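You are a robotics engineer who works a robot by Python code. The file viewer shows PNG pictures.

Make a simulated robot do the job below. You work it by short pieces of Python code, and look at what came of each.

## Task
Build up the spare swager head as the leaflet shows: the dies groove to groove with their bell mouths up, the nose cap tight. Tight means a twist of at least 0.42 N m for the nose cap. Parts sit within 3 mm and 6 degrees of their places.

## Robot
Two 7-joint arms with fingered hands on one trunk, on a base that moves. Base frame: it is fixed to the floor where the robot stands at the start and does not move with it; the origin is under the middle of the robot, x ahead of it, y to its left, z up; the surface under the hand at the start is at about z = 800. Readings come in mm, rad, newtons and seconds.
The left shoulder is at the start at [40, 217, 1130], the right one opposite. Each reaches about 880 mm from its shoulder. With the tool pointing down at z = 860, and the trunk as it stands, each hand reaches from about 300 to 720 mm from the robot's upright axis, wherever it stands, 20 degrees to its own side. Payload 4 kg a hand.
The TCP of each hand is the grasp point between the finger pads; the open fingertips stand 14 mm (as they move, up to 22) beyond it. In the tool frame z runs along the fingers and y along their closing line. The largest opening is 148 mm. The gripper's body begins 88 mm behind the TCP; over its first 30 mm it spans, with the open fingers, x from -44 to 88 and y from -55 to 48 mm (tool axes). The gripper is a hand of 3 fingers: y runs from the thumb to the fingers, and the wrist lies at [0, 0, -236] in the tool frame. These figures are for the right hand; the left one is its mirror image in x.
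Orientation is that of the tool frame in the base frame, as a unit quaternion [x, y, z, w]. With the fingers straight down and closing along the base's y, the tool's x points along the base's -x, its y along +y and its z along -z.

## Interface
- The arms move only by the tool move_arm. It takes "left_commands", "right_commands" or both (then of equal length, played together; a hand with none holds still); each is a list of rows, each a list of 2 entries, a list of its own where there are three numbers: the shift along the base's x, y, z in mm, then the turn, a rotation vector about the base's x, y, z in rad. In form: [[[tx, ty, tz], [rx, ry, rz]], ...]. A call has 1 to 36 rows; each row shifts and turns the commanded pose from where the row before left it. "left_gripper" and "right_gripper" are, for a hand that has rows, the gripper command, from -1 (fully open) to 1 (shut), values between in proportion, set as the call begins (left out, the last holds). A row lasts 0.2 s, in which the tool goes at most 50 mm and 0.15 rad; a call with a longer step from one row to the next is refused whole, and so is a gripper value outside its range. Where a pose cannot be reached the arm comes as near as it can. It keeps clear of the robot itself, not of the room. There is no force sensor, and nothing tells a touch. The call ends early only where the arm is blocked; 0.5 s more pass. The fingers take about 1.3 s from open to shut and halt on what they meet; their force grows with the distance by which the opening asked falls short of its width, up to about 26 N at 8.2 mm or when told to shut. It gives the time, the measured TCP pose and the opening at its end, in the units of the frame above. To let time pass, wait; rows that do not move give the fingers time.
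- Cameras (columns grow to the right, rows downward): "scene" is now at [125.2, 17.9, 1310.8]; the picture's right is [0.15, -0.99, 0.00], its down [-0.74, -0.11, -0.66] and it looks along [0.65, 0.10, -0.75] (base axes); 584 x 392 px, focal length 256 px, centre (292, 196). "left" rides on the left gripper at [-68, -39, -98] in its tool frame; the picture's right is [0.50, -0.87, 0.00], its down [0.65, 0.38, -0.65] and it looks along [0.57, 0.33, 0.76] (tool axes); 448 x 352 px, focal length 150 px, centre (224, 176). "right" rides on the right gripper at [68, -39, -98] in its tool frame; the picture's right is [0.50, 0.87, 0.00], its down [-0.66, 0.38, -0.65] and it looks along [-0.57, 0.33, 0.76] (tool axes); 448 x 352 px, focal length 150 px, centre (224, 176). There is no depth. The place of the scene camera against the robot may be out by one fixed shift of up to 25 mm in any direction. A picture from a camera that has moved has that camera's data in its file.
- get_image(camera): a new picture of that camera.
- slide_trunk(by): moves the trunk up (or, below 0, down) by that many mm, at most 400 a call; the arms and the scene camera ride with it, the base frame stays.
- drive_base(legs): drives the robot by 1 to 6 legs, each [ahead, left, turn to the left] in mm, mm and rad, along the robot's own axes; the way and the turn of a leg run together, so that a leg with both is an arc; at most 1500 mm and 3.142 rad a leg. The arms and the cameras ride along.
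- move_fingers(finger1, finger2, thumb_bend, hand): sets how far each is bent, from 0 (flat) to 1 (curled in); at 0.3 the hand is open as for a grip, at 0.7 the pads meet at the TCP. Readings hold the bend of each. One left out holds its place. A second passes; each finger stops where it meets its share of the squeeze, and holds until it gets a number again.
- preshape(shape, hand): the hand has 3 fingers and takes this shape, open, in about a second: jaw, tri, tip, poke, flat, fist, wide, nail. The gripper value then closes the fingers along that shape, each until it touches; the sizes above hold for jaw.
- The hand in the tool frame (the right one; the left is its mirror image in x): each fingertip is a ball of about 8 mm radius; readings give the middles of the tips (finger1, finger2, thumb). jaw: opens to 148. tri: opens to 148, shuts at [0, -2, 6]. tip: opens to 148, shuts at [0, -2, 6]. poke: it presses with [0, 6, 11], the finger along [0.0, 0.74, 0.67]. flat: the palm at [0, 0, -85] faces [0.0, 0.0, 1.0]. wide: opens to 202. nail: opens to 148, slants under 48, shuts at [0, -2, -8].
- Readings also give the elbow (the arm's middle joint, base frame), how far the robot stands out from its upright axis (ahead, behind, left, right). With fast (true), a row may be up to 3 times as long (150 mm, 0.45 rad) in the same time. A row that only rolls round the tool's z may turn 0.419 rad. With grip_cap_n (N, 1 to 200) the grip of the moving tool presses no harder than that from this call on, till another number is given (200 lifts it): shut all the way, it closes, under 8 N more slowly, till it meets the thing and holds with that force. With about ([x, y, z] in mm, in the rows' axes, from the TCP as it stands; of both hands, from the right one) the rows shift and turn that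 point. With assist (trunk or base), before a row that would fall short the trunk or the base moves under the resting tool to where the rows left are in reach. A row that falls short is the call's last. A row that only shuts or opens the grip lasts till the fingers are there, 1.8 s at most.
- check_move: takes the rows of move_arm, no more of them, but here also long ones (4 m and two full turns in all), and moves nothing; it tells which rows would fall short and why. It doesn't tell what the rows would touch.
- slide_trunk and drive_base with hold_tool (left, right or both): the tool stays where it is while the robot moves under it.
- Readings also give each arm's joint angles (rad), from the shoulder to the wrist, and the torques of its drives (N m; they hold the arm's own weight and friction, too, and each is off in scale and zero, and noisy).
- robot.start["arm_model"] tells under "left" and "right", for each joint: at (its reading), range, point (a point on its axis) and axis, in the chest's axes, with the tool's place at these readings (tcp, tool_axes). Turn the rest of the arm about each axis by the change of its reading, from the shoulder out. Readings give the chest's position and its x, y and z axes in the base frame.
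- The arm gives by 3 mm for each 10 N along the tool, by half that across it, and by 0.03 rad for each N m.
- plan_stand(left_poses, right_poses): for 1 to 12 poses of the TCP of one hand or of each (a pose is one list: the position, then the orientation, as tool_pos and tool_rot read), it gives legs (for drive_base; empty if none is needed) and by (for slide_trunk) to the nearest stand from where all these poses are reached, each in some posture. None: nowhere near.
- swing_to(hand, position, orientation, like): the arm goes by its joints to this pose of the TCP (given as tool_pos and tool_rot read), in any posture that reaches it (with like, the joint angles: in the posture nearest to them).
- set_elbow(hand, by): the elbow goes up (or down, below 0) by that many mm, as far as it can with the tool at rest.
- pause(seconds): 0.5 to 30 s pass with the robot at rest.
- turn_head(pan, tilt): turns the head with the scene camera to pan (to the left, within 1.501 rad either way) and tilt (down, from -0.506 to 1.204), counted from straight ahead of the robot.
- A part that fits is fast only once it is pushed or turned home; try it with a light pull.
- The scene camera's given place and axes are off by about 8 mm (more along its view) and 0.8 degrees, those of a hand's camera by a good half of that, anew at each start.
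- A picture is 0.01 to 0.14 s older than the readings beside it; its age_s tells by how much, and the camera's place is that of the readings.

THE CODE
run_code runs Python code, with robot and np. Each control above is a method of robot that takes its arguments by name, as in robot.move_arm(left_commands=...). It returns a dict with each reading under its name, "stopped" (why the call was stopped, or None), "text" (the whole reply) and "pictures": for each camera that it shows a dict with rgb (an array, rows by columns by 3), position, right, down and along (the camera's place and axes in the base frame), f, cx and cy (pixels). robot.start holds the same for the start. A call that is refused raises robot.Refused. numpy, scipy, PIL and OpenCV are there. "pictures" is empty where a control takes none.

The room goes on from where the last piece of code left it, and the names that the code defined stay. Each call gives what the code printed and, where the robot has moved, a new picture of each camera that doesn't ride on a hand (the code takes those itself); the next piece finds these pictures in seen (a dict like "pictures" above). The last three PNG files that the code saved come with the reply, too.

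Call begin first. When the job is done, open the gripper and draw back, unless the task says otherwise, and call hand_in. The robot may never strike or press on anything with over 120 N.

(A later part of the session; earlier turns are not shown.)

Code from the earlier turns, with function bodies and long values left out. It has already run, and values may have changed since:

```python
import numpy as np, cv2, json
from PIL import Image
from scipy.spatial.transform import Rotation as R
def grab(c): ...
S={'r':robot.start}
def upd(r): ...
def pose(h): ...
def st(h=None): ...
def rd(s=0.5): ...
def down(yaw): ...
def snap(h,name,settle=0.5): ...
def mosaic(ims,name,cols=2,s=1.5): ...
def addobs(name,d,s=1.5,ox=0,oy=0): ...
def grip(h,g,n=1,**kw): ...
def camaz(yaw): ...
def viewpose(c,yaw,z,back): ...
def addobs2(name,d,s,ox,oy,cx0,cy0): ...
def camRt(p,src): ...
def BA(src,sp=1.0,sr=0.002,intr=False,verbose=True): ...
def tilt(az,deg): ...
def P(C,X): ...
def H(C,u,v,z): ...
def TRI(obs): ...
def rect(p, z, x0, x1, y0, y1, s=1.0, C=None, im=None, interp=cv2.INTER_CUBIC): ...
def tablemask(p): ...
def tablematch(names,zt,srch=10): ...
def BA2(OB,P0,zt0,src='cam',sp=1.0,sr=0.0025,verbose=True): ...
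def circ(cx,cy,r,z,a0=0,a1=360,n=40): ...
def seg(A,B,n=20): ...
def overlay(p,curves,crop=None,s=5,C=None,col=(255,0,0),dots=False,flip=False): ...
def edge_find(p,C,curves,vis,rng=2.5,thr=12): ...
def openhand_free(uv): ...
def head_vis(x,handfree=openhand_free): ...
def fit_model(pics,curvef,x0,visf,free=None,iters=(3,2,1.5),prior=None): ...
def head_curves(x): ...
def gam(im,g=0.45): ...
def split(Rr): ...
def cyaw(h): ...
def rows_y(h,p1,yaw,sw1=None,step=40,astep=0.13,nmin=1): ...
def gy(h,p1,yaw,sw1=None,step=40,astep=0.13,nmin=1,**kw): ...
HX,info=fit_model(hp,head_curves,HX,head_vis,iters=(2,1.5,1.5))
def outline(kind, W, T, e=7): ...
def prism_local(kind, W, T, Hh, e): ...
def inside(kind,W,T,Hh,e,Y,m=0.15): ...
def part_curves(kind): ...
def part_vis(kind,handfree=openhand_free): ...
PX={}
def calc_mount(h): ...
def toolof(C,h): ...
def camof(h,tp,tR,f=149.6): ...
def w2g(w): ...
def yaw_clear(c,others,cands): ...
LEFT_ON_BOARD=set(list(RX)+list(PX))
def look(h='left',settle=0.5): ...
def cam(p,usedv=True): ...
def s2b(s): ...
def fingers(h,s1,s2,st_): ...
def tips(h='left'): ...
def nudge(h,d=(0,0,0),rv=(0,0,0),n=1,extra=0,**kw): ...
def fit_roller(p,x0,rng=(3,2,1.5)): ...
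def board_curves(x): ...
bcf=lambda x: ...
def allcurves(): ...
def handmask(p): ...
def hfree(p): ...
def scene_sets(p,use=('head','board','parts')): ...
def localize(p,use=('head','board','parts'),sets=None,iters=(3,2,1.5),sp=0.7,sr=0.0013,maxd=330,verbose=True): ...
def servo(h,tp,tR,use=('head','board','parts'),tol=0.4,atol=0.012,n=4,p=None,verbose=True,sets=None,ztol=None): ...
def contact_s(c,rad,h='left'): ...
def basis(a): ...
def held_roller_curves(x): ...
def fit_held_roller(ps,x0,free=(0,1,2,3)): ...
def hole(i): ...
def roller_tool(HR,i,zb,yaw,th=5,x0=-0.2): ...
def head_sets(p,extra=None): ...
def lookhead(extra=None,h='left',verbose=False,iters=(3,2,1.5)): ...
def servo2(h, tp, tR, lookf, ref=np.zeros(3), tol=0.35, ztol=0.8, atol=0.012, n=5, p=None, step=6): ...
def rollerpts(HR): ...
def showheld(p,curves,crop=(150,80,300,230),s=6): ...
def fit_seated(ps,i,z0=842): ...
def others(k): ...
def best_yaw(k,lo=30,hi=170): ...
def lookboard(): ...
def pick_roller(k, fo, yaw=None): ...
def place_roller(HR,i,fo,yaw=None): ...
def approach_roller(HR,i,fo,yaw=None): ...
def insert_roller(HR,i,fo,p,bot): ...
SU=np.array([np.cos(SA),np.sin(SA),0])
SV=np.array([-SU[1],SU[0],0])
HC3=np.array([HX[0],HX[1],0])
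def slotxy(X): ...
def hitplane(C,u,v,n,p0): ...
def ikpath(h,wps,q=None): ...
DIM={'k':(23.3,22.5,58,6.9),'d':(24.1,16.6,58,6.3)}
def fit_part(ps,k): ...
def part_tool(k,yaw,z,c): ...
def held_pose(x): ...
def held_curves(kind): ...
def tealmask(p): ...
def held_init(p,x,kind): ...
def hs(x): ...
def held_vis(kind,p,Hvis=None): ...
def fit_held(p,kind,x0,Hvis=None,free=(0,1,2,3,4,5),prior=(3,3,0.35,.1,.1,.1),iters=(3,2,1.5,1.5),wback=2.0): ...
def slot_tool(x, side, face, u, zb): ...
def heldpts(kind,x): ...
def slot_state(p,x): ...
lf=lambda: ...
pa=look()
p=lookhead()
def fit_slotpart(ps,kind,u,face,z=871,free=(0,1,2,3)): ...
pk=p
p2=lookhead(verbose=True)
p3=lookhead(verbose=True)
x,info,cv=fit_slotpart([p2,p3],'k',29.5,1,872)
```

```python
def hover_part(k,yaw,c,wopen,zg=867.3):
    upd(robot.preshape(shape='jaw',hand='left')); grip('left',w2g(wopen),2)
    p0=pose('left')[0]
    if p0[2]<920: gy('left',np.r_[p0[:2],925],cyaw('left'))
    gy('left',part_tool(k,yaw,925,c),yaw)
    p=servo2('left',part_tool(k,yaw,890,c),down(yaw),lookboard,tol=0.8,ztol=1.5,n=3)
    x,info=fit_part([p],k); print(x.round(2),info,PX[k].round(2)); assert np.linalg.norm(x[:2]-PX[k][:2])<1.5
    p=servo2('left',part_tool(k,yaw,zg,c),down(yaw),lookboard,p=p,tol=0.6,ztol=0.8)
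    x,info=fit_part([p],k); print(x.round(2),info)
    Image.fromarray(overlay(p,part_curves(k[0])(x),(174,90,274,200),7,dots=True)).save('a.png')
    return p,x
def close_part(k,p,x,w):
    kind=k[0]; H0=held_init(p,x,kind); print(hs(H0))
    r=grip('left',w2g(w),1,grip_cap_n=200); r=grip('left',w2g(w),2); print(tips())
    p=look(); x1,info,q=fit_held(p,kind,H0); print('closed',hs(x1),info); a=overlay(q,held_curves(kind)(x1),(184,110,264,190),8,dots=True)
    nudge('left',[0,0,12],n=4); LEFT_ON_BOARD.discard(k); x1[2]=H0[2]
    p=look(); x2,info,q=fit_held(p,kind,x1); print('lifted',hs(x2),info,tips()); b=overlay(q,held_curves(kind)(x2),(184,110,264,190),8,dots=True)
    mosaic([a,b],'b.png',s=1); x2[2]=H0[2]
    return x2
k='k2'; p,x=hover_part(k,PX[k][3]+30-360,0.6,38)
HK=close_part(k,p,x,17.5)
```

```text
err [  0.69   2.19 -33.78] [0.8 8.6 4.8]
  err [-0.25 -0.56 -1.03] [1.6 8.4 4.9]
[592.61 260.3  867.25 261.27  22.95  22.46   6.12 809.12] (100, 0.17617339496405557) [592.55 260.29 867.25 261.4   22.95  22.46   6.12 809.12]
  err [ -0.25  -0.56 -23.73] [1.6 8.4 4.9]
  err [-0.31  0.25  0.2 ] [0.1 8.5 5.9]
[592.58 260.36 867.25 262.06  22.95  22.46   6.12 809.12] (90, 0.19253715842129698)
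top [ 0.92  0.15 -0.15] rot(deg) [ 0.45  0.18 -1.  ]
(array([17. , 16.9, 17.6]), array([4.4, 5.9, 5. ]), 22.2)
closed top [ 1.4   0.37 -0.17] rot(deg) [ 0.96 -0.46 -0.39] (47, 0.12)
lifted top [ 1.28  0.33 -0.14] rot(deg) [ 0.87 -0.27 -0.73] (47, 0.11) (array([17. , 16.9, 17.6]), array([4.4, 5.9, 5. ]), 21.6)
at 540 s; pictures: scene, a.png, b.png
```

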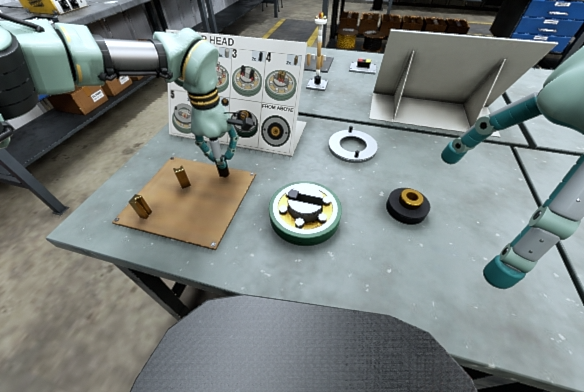

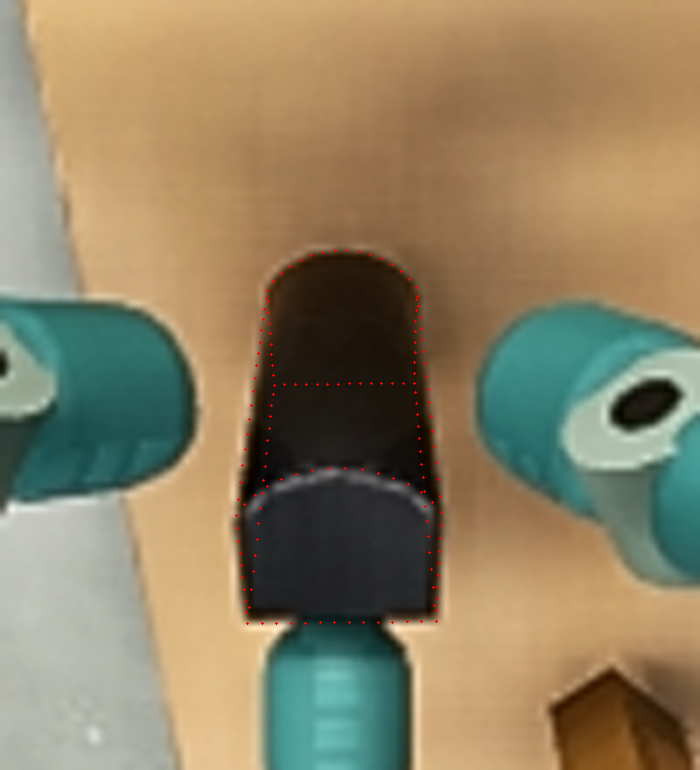

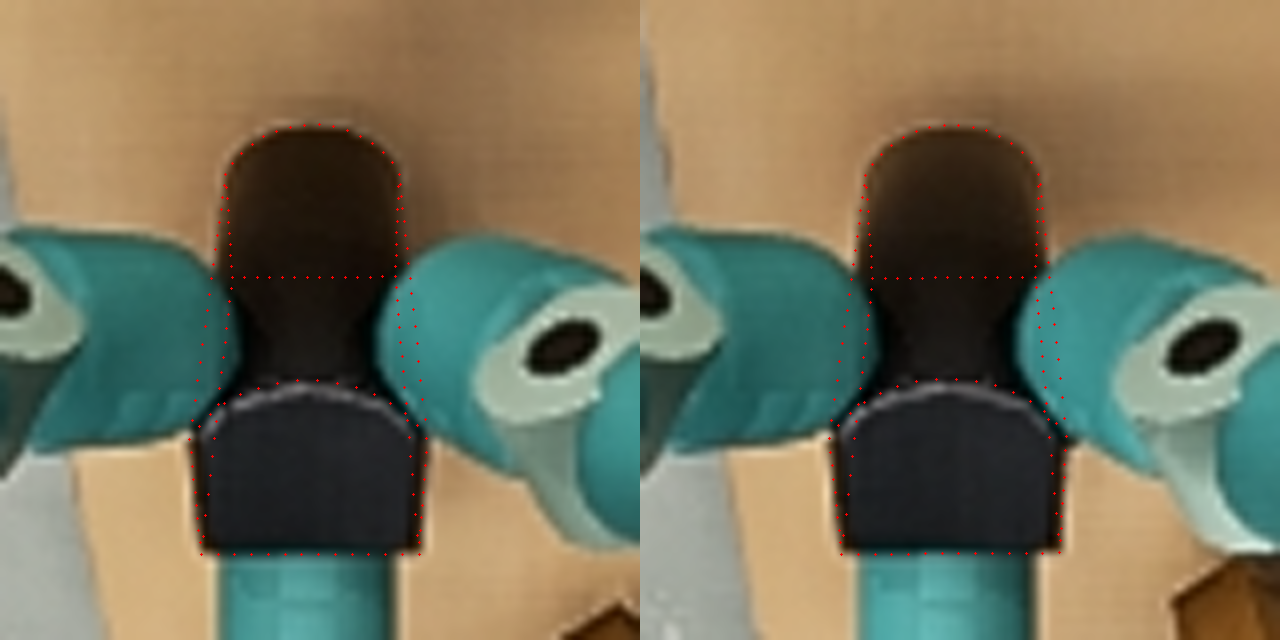

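```python
nudge('left',[0,0,70],n=5); gy('left',[560,130,950],-67.4)
p=look(); x2,info,q=fit_held(p,'k',HK); print('held',hs(x2),info,tips()); HK=x2.copy()
kind='k'; U=-29.6; FACE=-1
tp,tR,bot=slot_tool(HK,1,FACE,U,892); sw,yw=split(tR); print(tp,yw)
gy('left',tp,yw,sw)
lf=lambda: lookhead(heldpts(kind,HK))
p=servo2('left',*slot_tool(HK,1,FACE,U,877)[:2],lf,bot,tol=0.8,ztol=1.5,atol=0.008,n=3)
x4,info,q=fit_held(p,kind,HK); print('held',hs(x4),info,slot_state(p,x4))
p=servo2('left',*slot_tool(HK,1,FACE,U,867.5)[:2],lf,bot,p=p,tol=0.55,ztol=1)
x4,info,q=fit_held(p,kind,HK); print('held',hs(x4),info,slot_state(p,x4))
mosaic([showheld(p,held_curves(kind)(HK),(174,90,274,195),7),overlay(dict(p,rgb=gam(p['rgb'],0.5)),[],(174,90,274,195),7)],'a.png',s=1)
```

```text
held top [ 1.23  0.4  -0.14] rot(deg) [ 0.79 -0.12 -1.01] (46, 0.13) (array([17. , 16.9, 17.6]), array([4.4, 5.9, 5. ]), 21.6)
[495.04260673   4.10613627 949.84779333] -68.3833931588929
  err [  0.96  -0.97 -12.03] [ 2.3  4.  -2.6]
  err [-1.14  1.82  0.18] [ 1.5  3.6 -2.3]
  err [-0.04 -0.5  -0.49] [ 1.7  3.1 -2. ]
held top [ 1.21  0.36 -0.16] rot(deg) [ 1.31 -0.54  0.07] (38, 0.11) top [-29.07   0.24 935.5 ] bottom [-29.76   0.32 877.51] facing 179.0
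  err [-0.04 -0.5  -9.99] [ 1.7  3.1 -2. ]
  err [ 0.58 -0.08  0.11] [ 1.7  3.7 -1.8]
  err [-0.39 -1.11 -0.07] [ 1.6  4.4 -2.5]
  err [-0.59 -0.12 -0.11] [ 2.   3.7 -1.6]
  err [ 0.25  0.19 -0.83] [ 2.6  3.5 -2. ]
held top [ 0.94  0.39 -0.13] rot(deg) [ 1.07 -0.23  0.16] (33, 0.12) top [-29.96   0.31 926.31] bottom [-30.31   0.29 868.32] facing 179.0
at 554 s; pictures: scene, a.png
```

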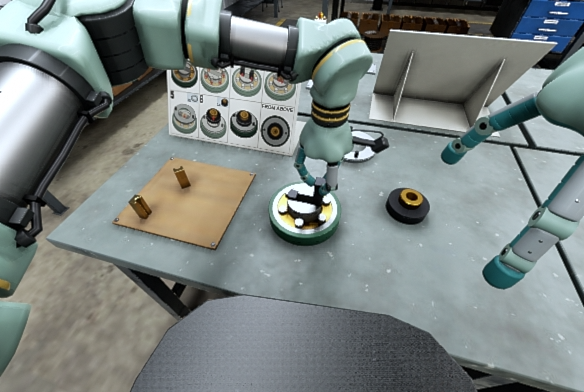

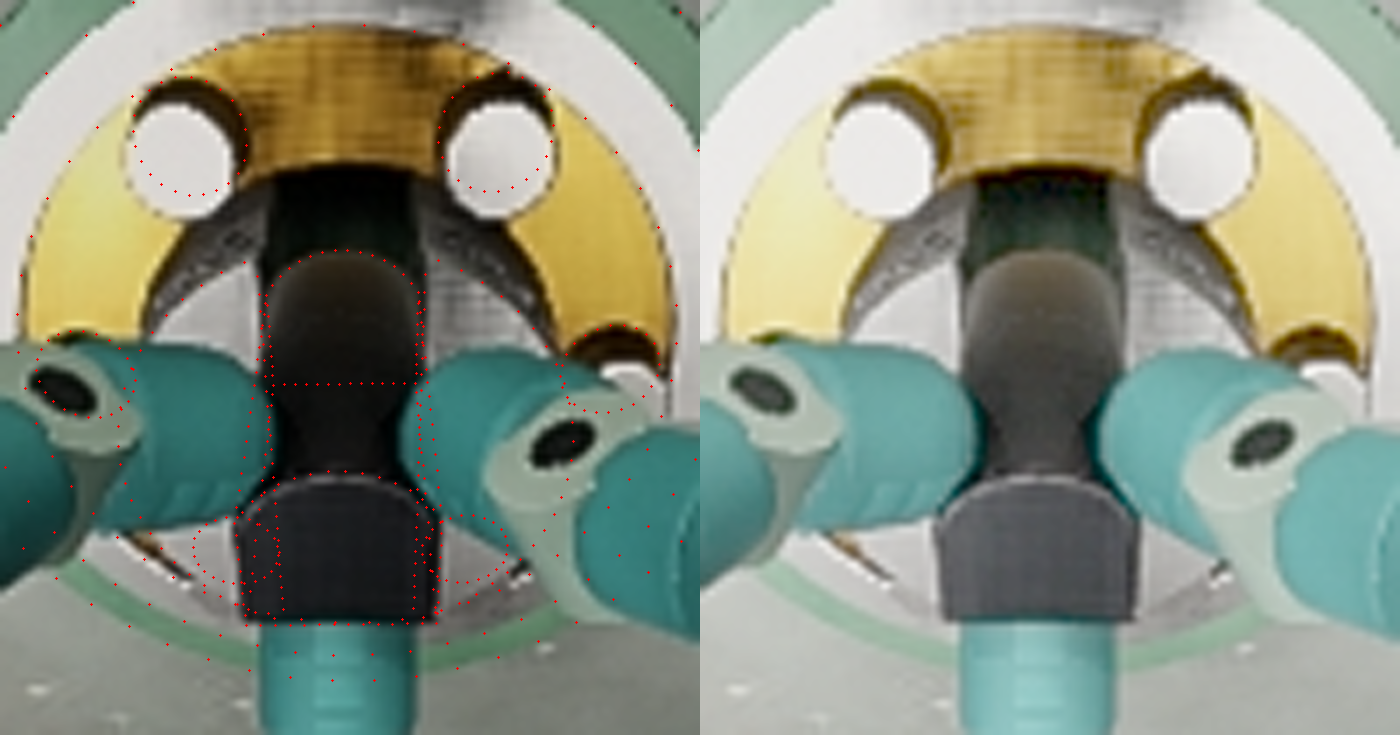

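```python
def lower(stages,face,p,Hv=25):
    ims=[]
    for zb,U_,tol in stages:
        p=servo2('left',*slot_tool(HK,1,face,U_,zb)[:2],lf,bot,p=p,tol=tol,ztol=1.0,step=2.5,n=3,atol=0.010)
        x4,info,q=fit_held(p,kind,HK,Hvis=Hv); print('held',hs(x4),info,tips()[0]); print('   model',slot_state(p,HK))
        ims.append(showheld(p,held_curves(kind)(HK),(184,100,264,195),4))
        mosaic(ims,'a.png',cols=min(3,len(ims)),s=1.3)
        assert np.linalg.norm(x4[:2]-HK[:2])<1.5
    return p
p=lower([(858,-29.4,0.9),(846,-29.2,0.9),(834.5,-29.1,0.7),(827,-29.1,1.0),(821,-29.8,0.7)],-1,p)
```

```text
err [  0.28   0.39 -10.33] [ 2.6  3.5 -2. ]
  err [-1.06 -0.6   0.39] [-0.2  2.2 -2.8]
  err [-0.21 -0.15  0.04] [ 1.9  3.6 -2.9]
held top [ 1.88  0.91 -0.16] rot(deg) [ 4.48 -5.05 -0.11] (17, 0.15) [17.  17.4 17.6]
   model top [-29.14   0.03 915.96] bottom [-29.22  -0.19 857.96] facing 180.2
  err [ -0.19   0.05 -11.96] [ 1.9  3.6 -2.9]
  err [0.97 0.57 0.  ] [ 1.7  5.3 -1.8]
  err [ 0.02 -0.72  0.29] [ 2.   3.7 -2.6]
held top [ 1.11  0.52 -0.16] rot(deg) [ 1.69 -0.24 -0.43] (15, 0.1) [17.  17.4 17.6]
   model top [-28.4    0.34 903.71] bottom [-28.49   0.12 845.71] facing 180.1
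  err [  0.04  -0.62 -11.21] [ 2.   3.7 -2.6]
  err [-0.37  0.71 -0.87] [ 1.7  3.6 -3.1]
  err [-0.35 -0.19  0.26] [ 2.1  3.8 -2.9]
held top [ 1.17  0.54 -0.16] rot(deg) [ 1.64 -0.19 -0.4 ] (15, 0.07) [17.  16.9 17.6]
   model top [-28.78  -0.09 892.24] bottom [-28.87  -0.32 834.24] facing 180.2
  err [-0.35 -0.19 -7.24] [ 2.1  3.8 -2.9]
  err [-0.32 -0.01  0.35] [ 1.1  3.8 -2.6]
held top [ 1.15  0.54 -0.16] rot(deg) [ 1.45 -0.12 -0.49] (15, 0.06) [17.  16.9 17.6]
   model top [-29.01  -0.09 884.65] bottom [-29.05  -0.32 826.65] facing 180.2
  err [-0.41 -0.71 -5.65] [ 1.1  3.8 -2.6]
  err [ 0.22 -0.29 -0.44] [ 1.6  3.2 -2.4]
held top [ 1.12  0.63 -0.16] rot(deg) [ 0.91 -0.38 -1.14] (15, 0.06) [17.  17.6 17.6]
   model top [-29.47   0.45 879.44] bottom [-29.54   0.26 821.44] facing 180.1
at 565 s; pictures: scene, a.png
```

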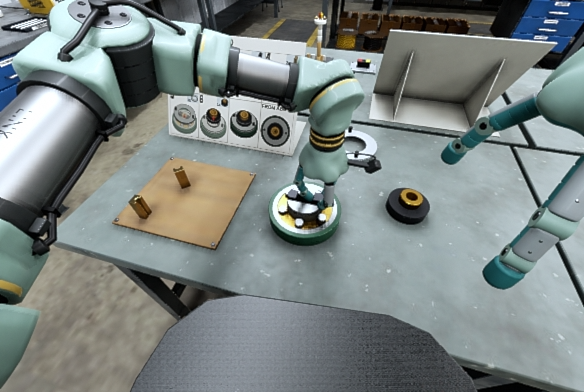

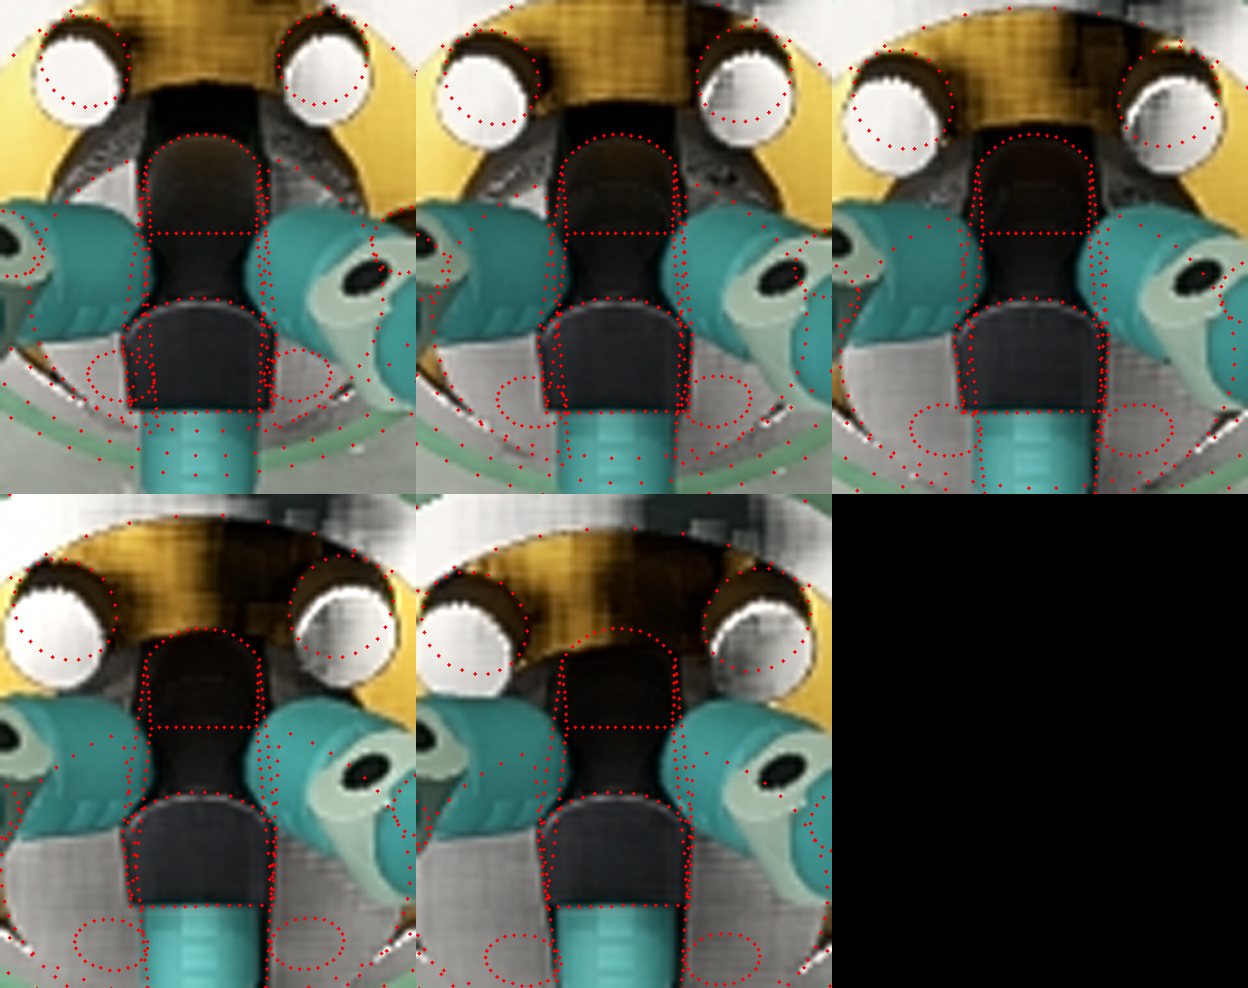

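```python
nudge('left',-0.4*SU,n=1)
grip('left',w2g(30),1); grip('left',w2g(30),2); print(tips())
nudge('left',[0,0,34],n=6); pk=lookhead()
grip('left',-1,2)
gy('left',viewpose(HX[:2],22,915,-10),22); p2=lookhead(verbose=True)
mosaic([overlay(dict(q,rgb=gam(q['rgb'],0.6)),[],(164,80,284,200),6) for q in (pk,p2)],'a.png',s=1)
for u,f in [(29.8,1),(-29.8,-1)]:
    x,info,cv=fit_slotpart([p2],'k',u,f,872.6,free=(0,1,3)); print(x.round(2),info)
```

```text
(array([22.6, 22.7, 22.6]), array([6.5, 5.6, 5.9]), 30.6)
loc n 216 med px 0.17 shift [-0.14  0.03  0.18] [-0.1 -0.3  0.2] tool [489.21  35.46 916.57]
[ 30.32  -0.09 872.6    0.34] (50, 0.234314423325452)
[-30.59  -0.03 872.6   -2.75] (44, 0.15756384824503591)
at 575 s; pictures: scene, a.png
```

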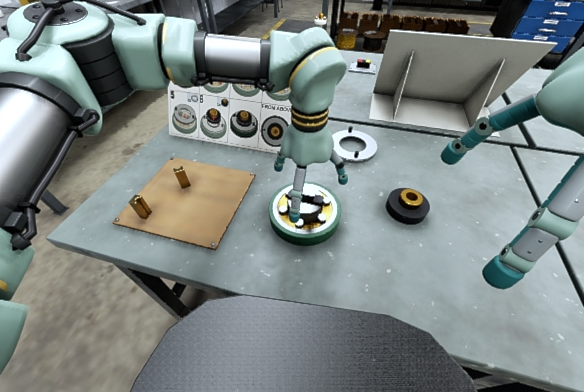

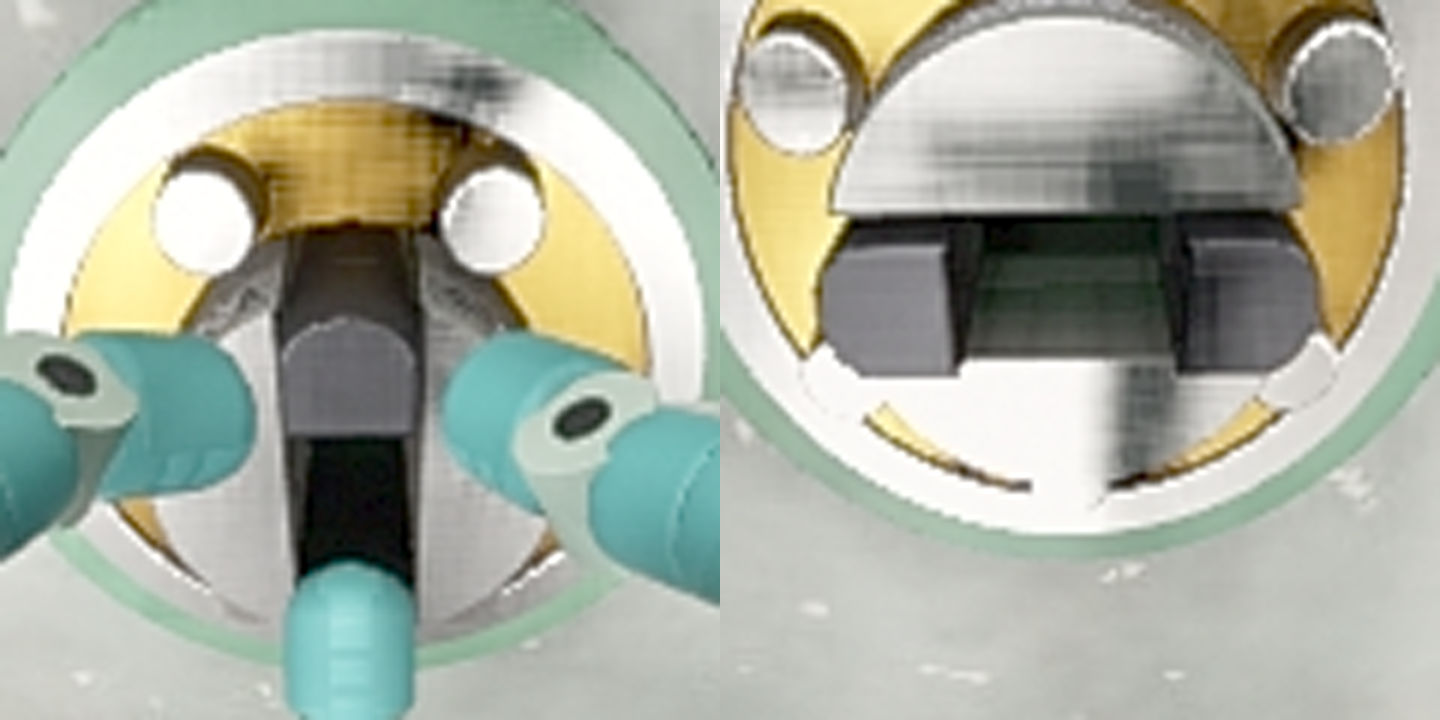

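```python
for u,v in [(946,242),(959,376),(1189,240),(1178,375)]:
    print(slotxy(H(p2['C'],164+(u-720)/6,80+v/6,872.6)).round(2))
k='d2'; p,x=hover_part(k,PX[k][3]+30,0.6,38)
```

```text
[ 18.27 -11.94 872.6 ]
[ 18.59  11.08 872.6 ]
[-19.28 -11.73 872.6 ]
[-18.95  11.43 872.6 ]
  err [  1.36   1.51 -37.21] [ 5.7 -0.8  2.4]
  err [-1.01  1.09  1.71] [ 5.7 -1.4  2.5]
  err [ 0.04 -0.43  0.23] [ 6.1 -1.5  2.1]
[549.62 358.34 867.23  35.06  23.96  16.59   6.36 809.17] (93, 0.229261599146546) [549.51 358.24 867.23  36.32  23.96  16.59   6.36 809.17]
  err [  0.04  -0.43 -22.47] [ 6.1 -1.5  2.1]
  err [ 0.36  0.6  -0.37] [ 5.4 -0.9  1.8]
  err [ 0.25  0.59 -0.5 ] [ 5.8 -0.7  1.6]
  err [-0.24 -0.2  -0.5 ] [ 6.1 -1.3  1.7]
[550.   358.   867.23  39.58  23.96  16.59   6.36 809.17] (84, 0.2166543877595841)
at 591 s; pictures: scene, a.png
```

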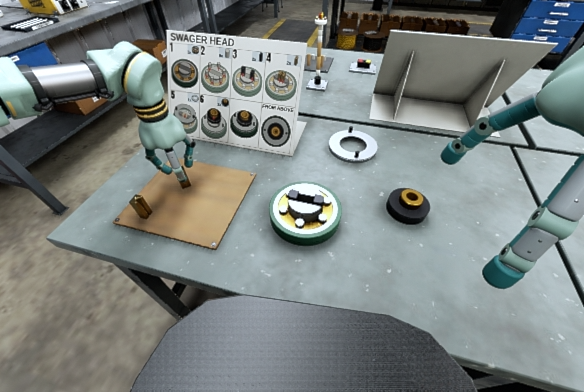

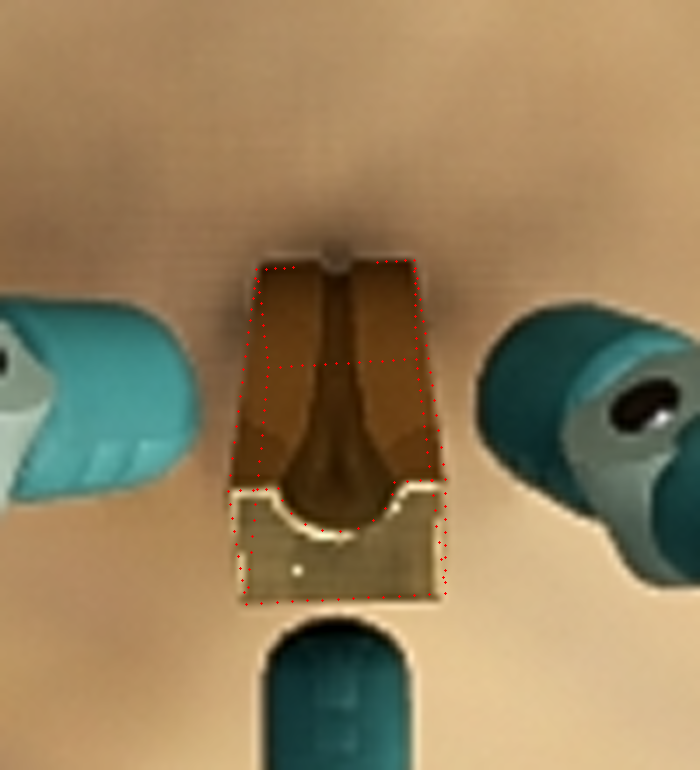

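```python
yaw=PX[k][3]+30
p=servo2('left',part_tool(k,yaw,867.3,4.0),down(yaw),lookboard,p=p,tol=0.5,ztol=0.8)
x=PX[k].copy(); x[3]=36.8
HK=close_part(k,p,x,18.5)
```

```text
err [ 2.5   1.81 -0.5 ] [ 6.1 -1.3  1.7]
  err [-0.15 -0.1   0.03] [ 5.2 -1.6  1.8]
top [3.62 2.1  0.05] rot(deg) [-0.04 -0.31 -0.58]
(array([14.5, 15.2, 14.1]), array([4.3, 5.4, 4.1]), 20.1)
closed top [ 3.1  -1.41  0.08] rot(deg) [-1.45 -0.01 -9.07] (25, 0.27)
lifted top [ 2.82 -2.71  0.01] rot(deg) [-1.6  -1.   -4.13] (35, 0.45) (array([16.8, 17.1, 16.8]), array([6.4, 5.4, 6.2]), 17.6)
at 597 s; pictures: scene, b.png
```

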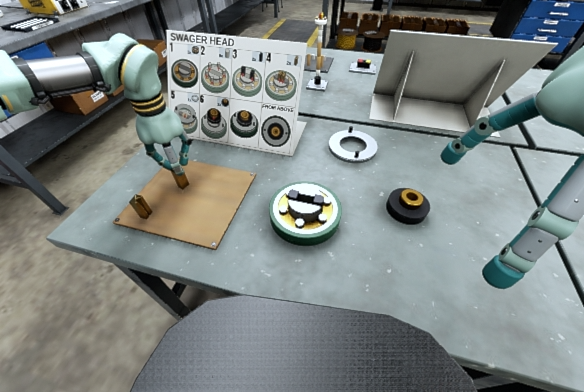

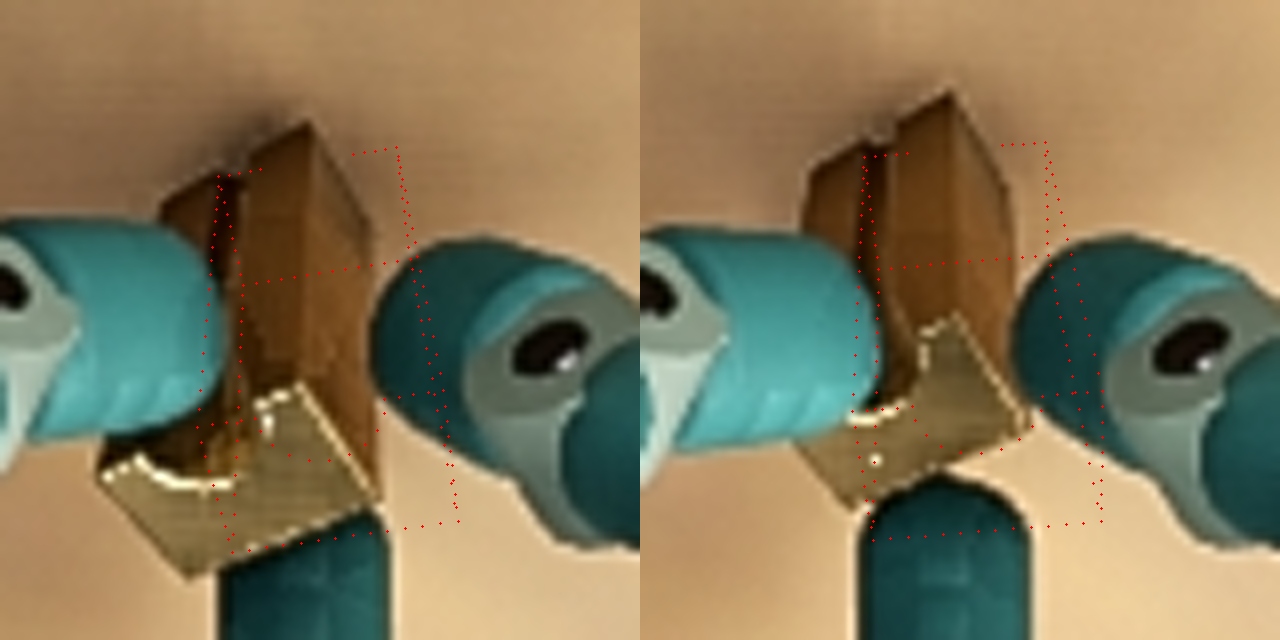

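```python
grip('left',w2g(50),2); nudge('left',[0,0,20],n=4)
pa=lookboard()
grip('left',-1,2); gy('left',[570,385,900],100); pb=lookboard()
gy('left',[555,385,900],150); pc=lookboard()
mosaic([gam(rect(q,867.1,525,575,335,385,s=9),0.8) for q in (pa,pb,pc)],'a.png',cols=3,s=1)
```

```text
at 605 s; pictures: scene, a.png
```

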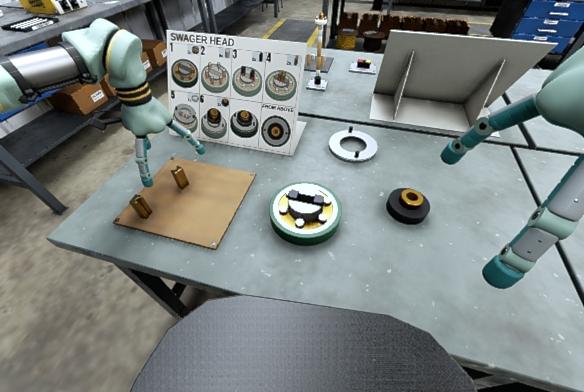

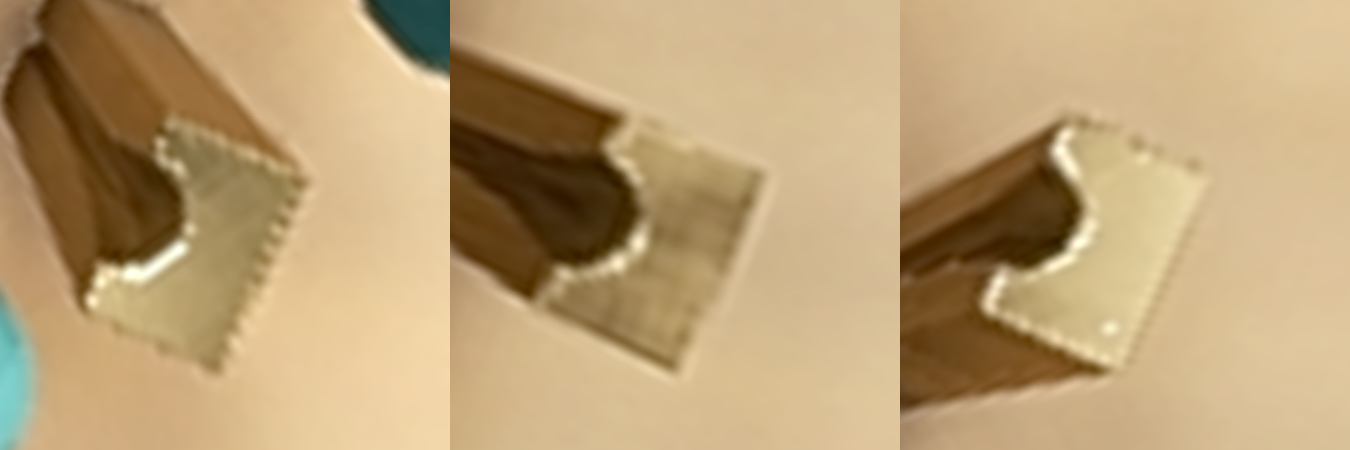

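```python
x=PX['d2'].copy(); x[:2]=[547.9,363.2]; x[3]=64.5; x[4:6]=[24.1,16.7]
x,info=fit_model([pa,pb,pc],part_curves('d'),x,part_vis('d',lambda uv:True),free=[0,1,3],iters=(2,1.5)); print(x.round(2),info)
PX['d2']=x; LEFT_ON_BOARD.add('d2'); DIM['d']=(24.1,16.7,58,6.3)
def hover_die(k,yaw,c=-12.0,zg=867.5):
    print(fingers('left',30,45,30))
    p0=pose('left')[0]
    gy('left',part_tool(k,yaw,max(p0[2],900),c),yaw)
    p=servo2('left',part_tool(k,yaw,888,c),down(yaw),lookboard,tol=0.8,ztol=1.5,n=3)
    p=servo2('left',part_tool(k,yaw,zg,c),down(yaw),lookboard,p=p,tol=0.5,ztol=0.8)
    Image.fromarray(overlay(p,part_curves(k[0])(PX[k]),(174,85,274,195),8,dots=True)).save('a.png')
    return p
k='d2'; p=hover_die(k,PX[k][3]+30)
```

```text
[548.18 363.46 867.23  65.22  24.1   16.7    6.36 809.17] (329, 0.20493218358343346)
(array([34.4, 50.5, 34.8]), array([8. , 6.5, 8.4]), 44.5)
  err [  0.64   0.08 -11.43] [ 3.6 -5.1 -3.9]
  err [-0.59  0.35 -0.93] [ 3.7 -5.  -4.1]
  err [ -0.59   0.35 -21.43] [ 3.7 -5.  -4.1]
  err [0.91 0.05 1.32] [ 3.6 -5.6 -3.5]
  err [-0.77  0.26 -0.45] [ 4.3 -5.4 -4.9]
  err [-0.86 -0.07 -0.83] [ 4.1 -5.  -4.5]
  err [ 0.07 -0.22 -0.4 ] [ 3.8 -4.2 -3.8]
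at 615 s; pictures: scene, a.png
```

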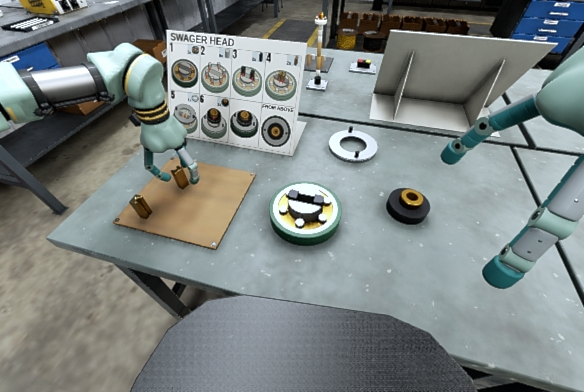

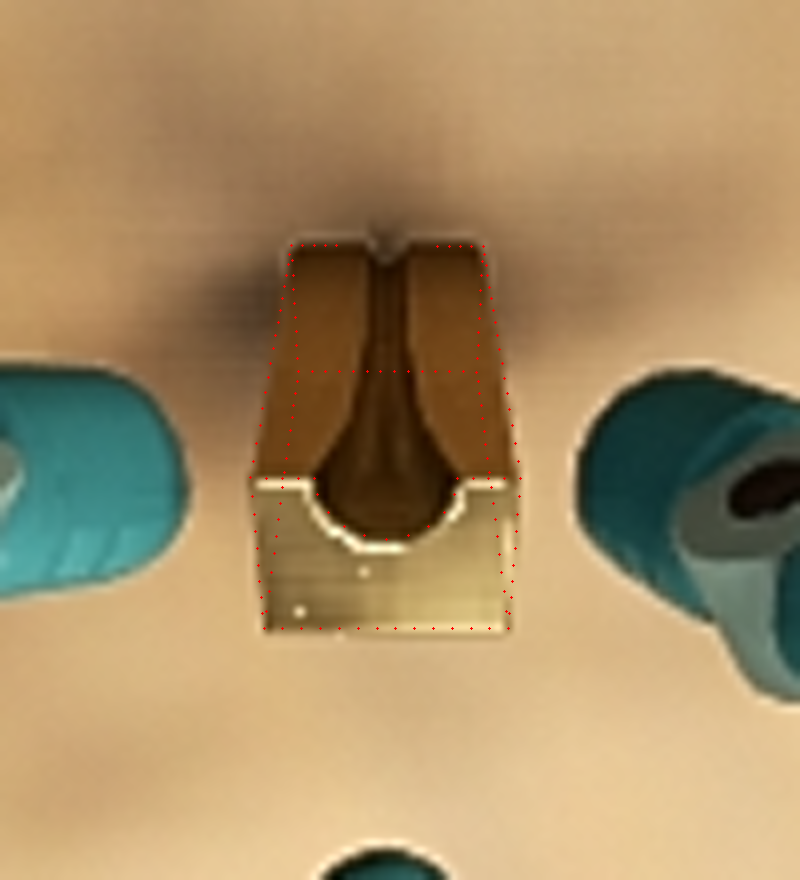

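```python
print(tips(),S['r']['left_bend'])
def fing2(s1,st_):
    upd(robot.move_fingers(finger1=s2b(s1),thumb_bend=s2b(st_),hand='left')); return tips()
H0=held_init(p,PX[k],'d'); print(hs(H0)); ims=[]
for s in [26,23.5,21.5,19.5]:
    print(s,fing2(s,s),S['r']['left_bend']); q=look(); x1,info,q=fit_held(q,'d',H0); print(hs(x1),info)
    ims.append(overlay(q,held_curves('d')(H0),(184,105,264,180),8,dots=True))
mosaic(ims,'a.png',s=1)
```

```text
(array([31. , 45.8, 29.5]), array([6.7, 6.9, 5.7]), 37.9) [0.58, 0.5, 0.58]
top [-10.15  -6.09   0.61] rot(deg) [ 0.26 -0.2   0.22]
26 (array([26. , 45.8, 26.2]), array([5.3, 6.9, 5.8]), 30.9) [0.6, 0.5, 0.6]
top [-10.08  -5.96   0.64] rot(deg) [ 0.58 -0.47 -0.97] (92, 0.23)
23.5 (array([25.8, 45.8, 24. ]), array([5.8, 6.9, 5.7]), 28.0) [0.61, 0.5, 0.61]
top [-10.14  -6.18   0.67] rot(deg) [ 0.33 -0.41 -1.25] (84, 0.25)
21.5 (array([23.2, 45.8, 23.1]), array([6.3, 6.9, 6.3]), 24.7) [0.62, 0.5, 0.62]
top [-10.12  -5.96   0.65] rot(deg) [ 0.36 -0.57 -0.63] (85, 0.2)
19.5 (array([22.2, 45.8, 21. ]), array([5.9, 6.9, 6.2]), 21.3) [0.63, 0.5, 0.63]
top [-8.7  -5.1   0.55] rot(deg) [ 0.82 -1.59 -1.71] (85, 0.2)
at 621 s; pictures: scene, a.png
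```

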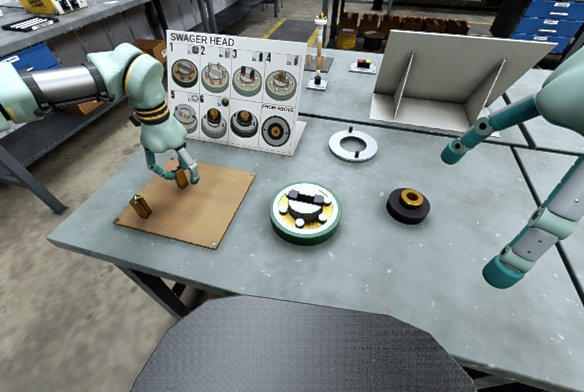

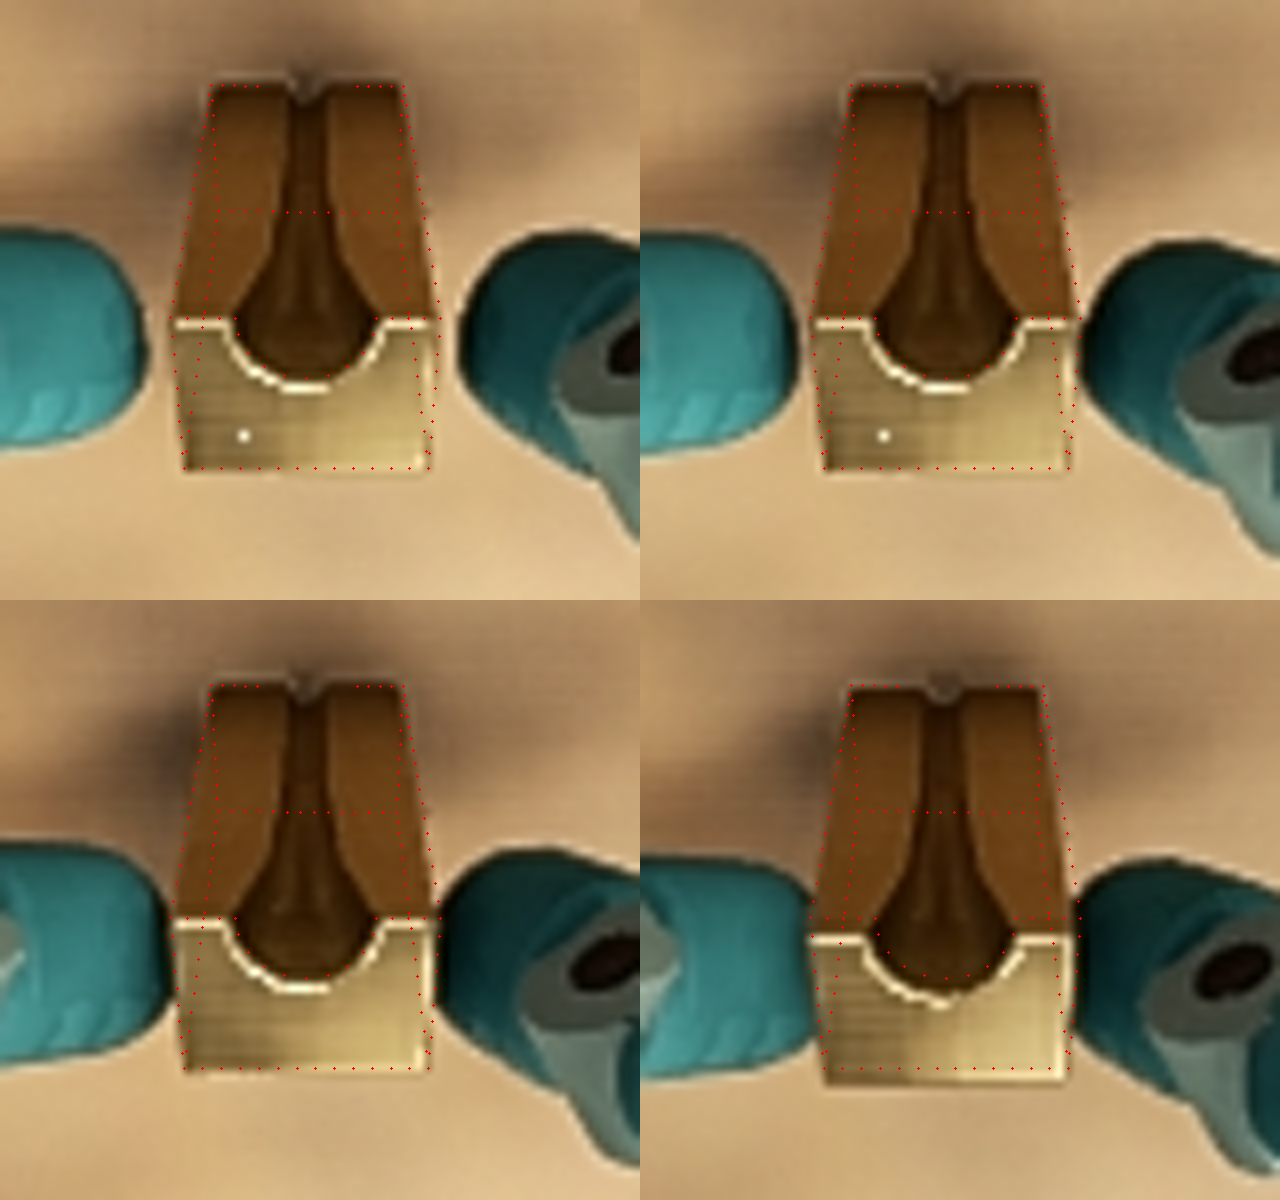

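```python
ims=[]
print(fing2(18,18)); q=look(); x1[2]=H0[2]; x1,info,q=fit_held(q,'d',x1); print(hs(x1),info); ims.append(overlay(q,held_curves('d')(x1),(184,105,264,180),8,dots=True))
nudge('left',[0,0,10],n=5); rd(1); q=look(); x1[2]=H0[2]; x2,info,q=fit_held(q,'d',x1); print(hs(x2),info,tips()); ims.append(overlay(q,held_curves('d')(x2),(184,105,264,180),8,dots=True))
mosaic(ims,'a.png',s=1)
```

```text
(array([19.6, 45.8, 19. ]), array([7.3, 6.9, 6.7]), 20.2)
top [-8.3  -3.87  0.57] rot(deg) [ 1.95 -1.97 -2.14] (81, 0.24)
top [-8.95 -4.18  0.69] rot(deg) [ 1.66  0.64 -3.85] (88, 0.17) (array([19.6, 45.8, 19. ]), array([7.3, 6.9, 6.7]), 20.0)
at 625 s; pictures: scene, a.png
```

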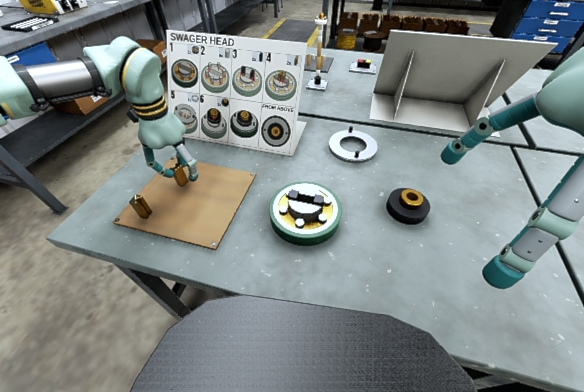

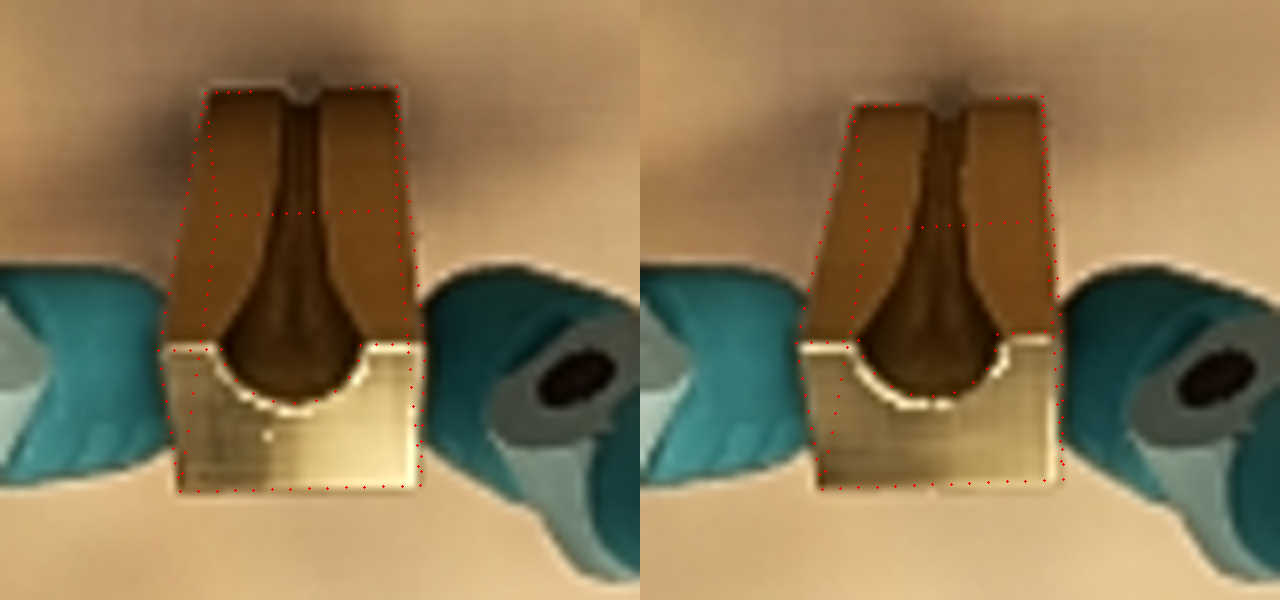

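```python
print(S['r']['left_fingertips'])
LEFT_ON_BOARD.discard(k)
ims=[]
for i in range(2):
    rd(4); q=look(); x3,info,q=fit_held(q,'d',x2); print(hs(x3),info,S['r']['left_fingertips']); ims.append(overlay(q,held_curves('d')(x2),(184,105,264,180),8,dots=True))
mosaic(ims,'a.png',s=1)
```

```text
[[-16.8, 10.1, 7.3], [39.4, 23.4, 6.9], [0.3, -19.0, 6.7]]
top [-8.9  -4.2   0.77] rot(deg) [ 1.67  0.6  -4.11] (87, 0.18) [[-16.8, 10.1, 7.3], [39.4, 23.4, 6.9], [0.3, -19.0, 6.7]]
top [-8.87 -4.12  0.75] rot(deg) [ 1.69  0.55 -3.62] (88, 0.19) [[-16.8, 10.1, 7.3], [39.4, 23.4, 6.9], [0.3, -19.0, 6.7]]
at 634 s; pictures: scene, a.png
```

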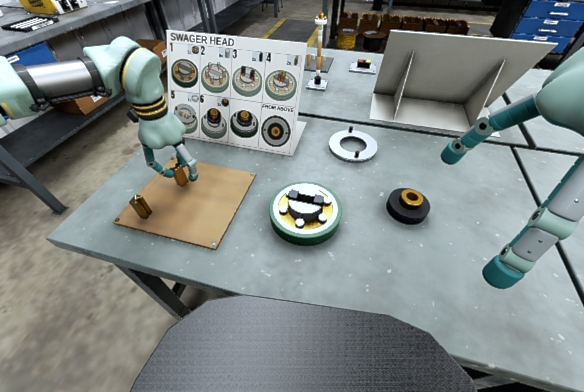

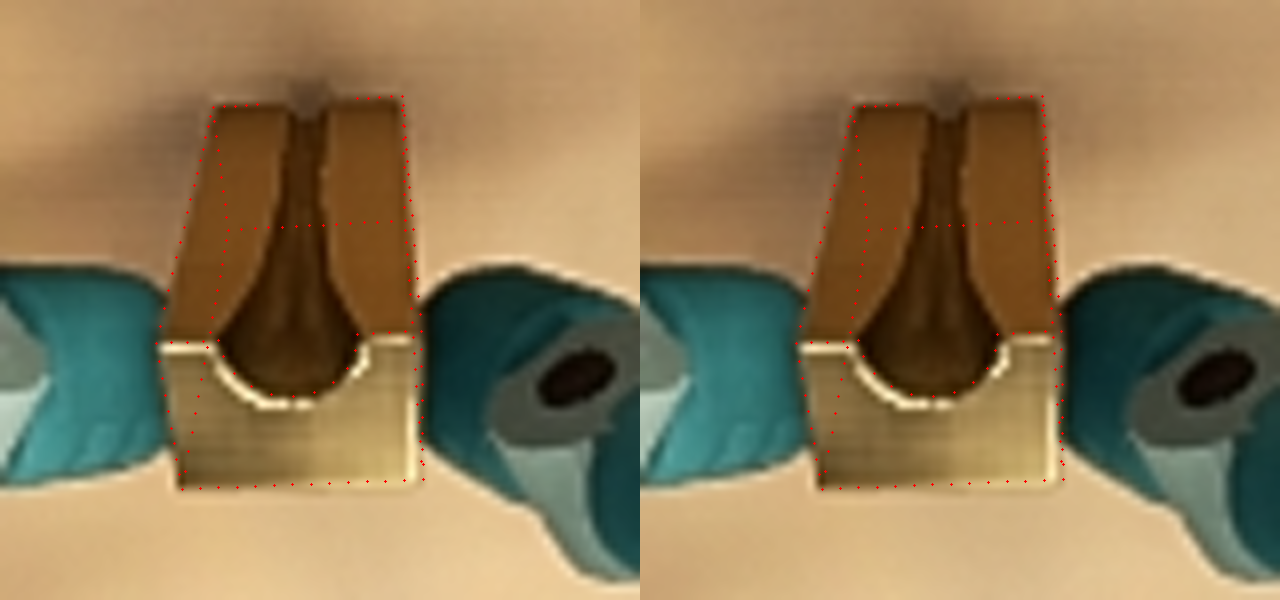

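```python
nudge('left',[0,0,72],n=8); gy('left',[530,215,950],112.6,step=15,astep=0.06); gy('left',[525,190,950],112.6,step=15)
p=look(); x3,info,q=fit_held(p,'d',x2); print(hs(x3),info,tips())
im=overlay(q,[],(194,108,254,174),16)
for i in range(0,60,5): cv2.line(im,(i*16,0),(i*16,12),(255,0,0),1); cv2.putText(im,str(194+i),(i*16,24),0,0.45,(255,0,0))
Image.fromarray(im).save('a.png')
```

```text
top [-8.45 -3.67  0.82] rot(deg) [ 1.88  0.23 -1.67] (86, 0.23) (array([19.6, 45.8, 19. ]), array([7.3, 6.9, 6.7]), 20.0)
at 641 s; pictures: scene, a.png
```

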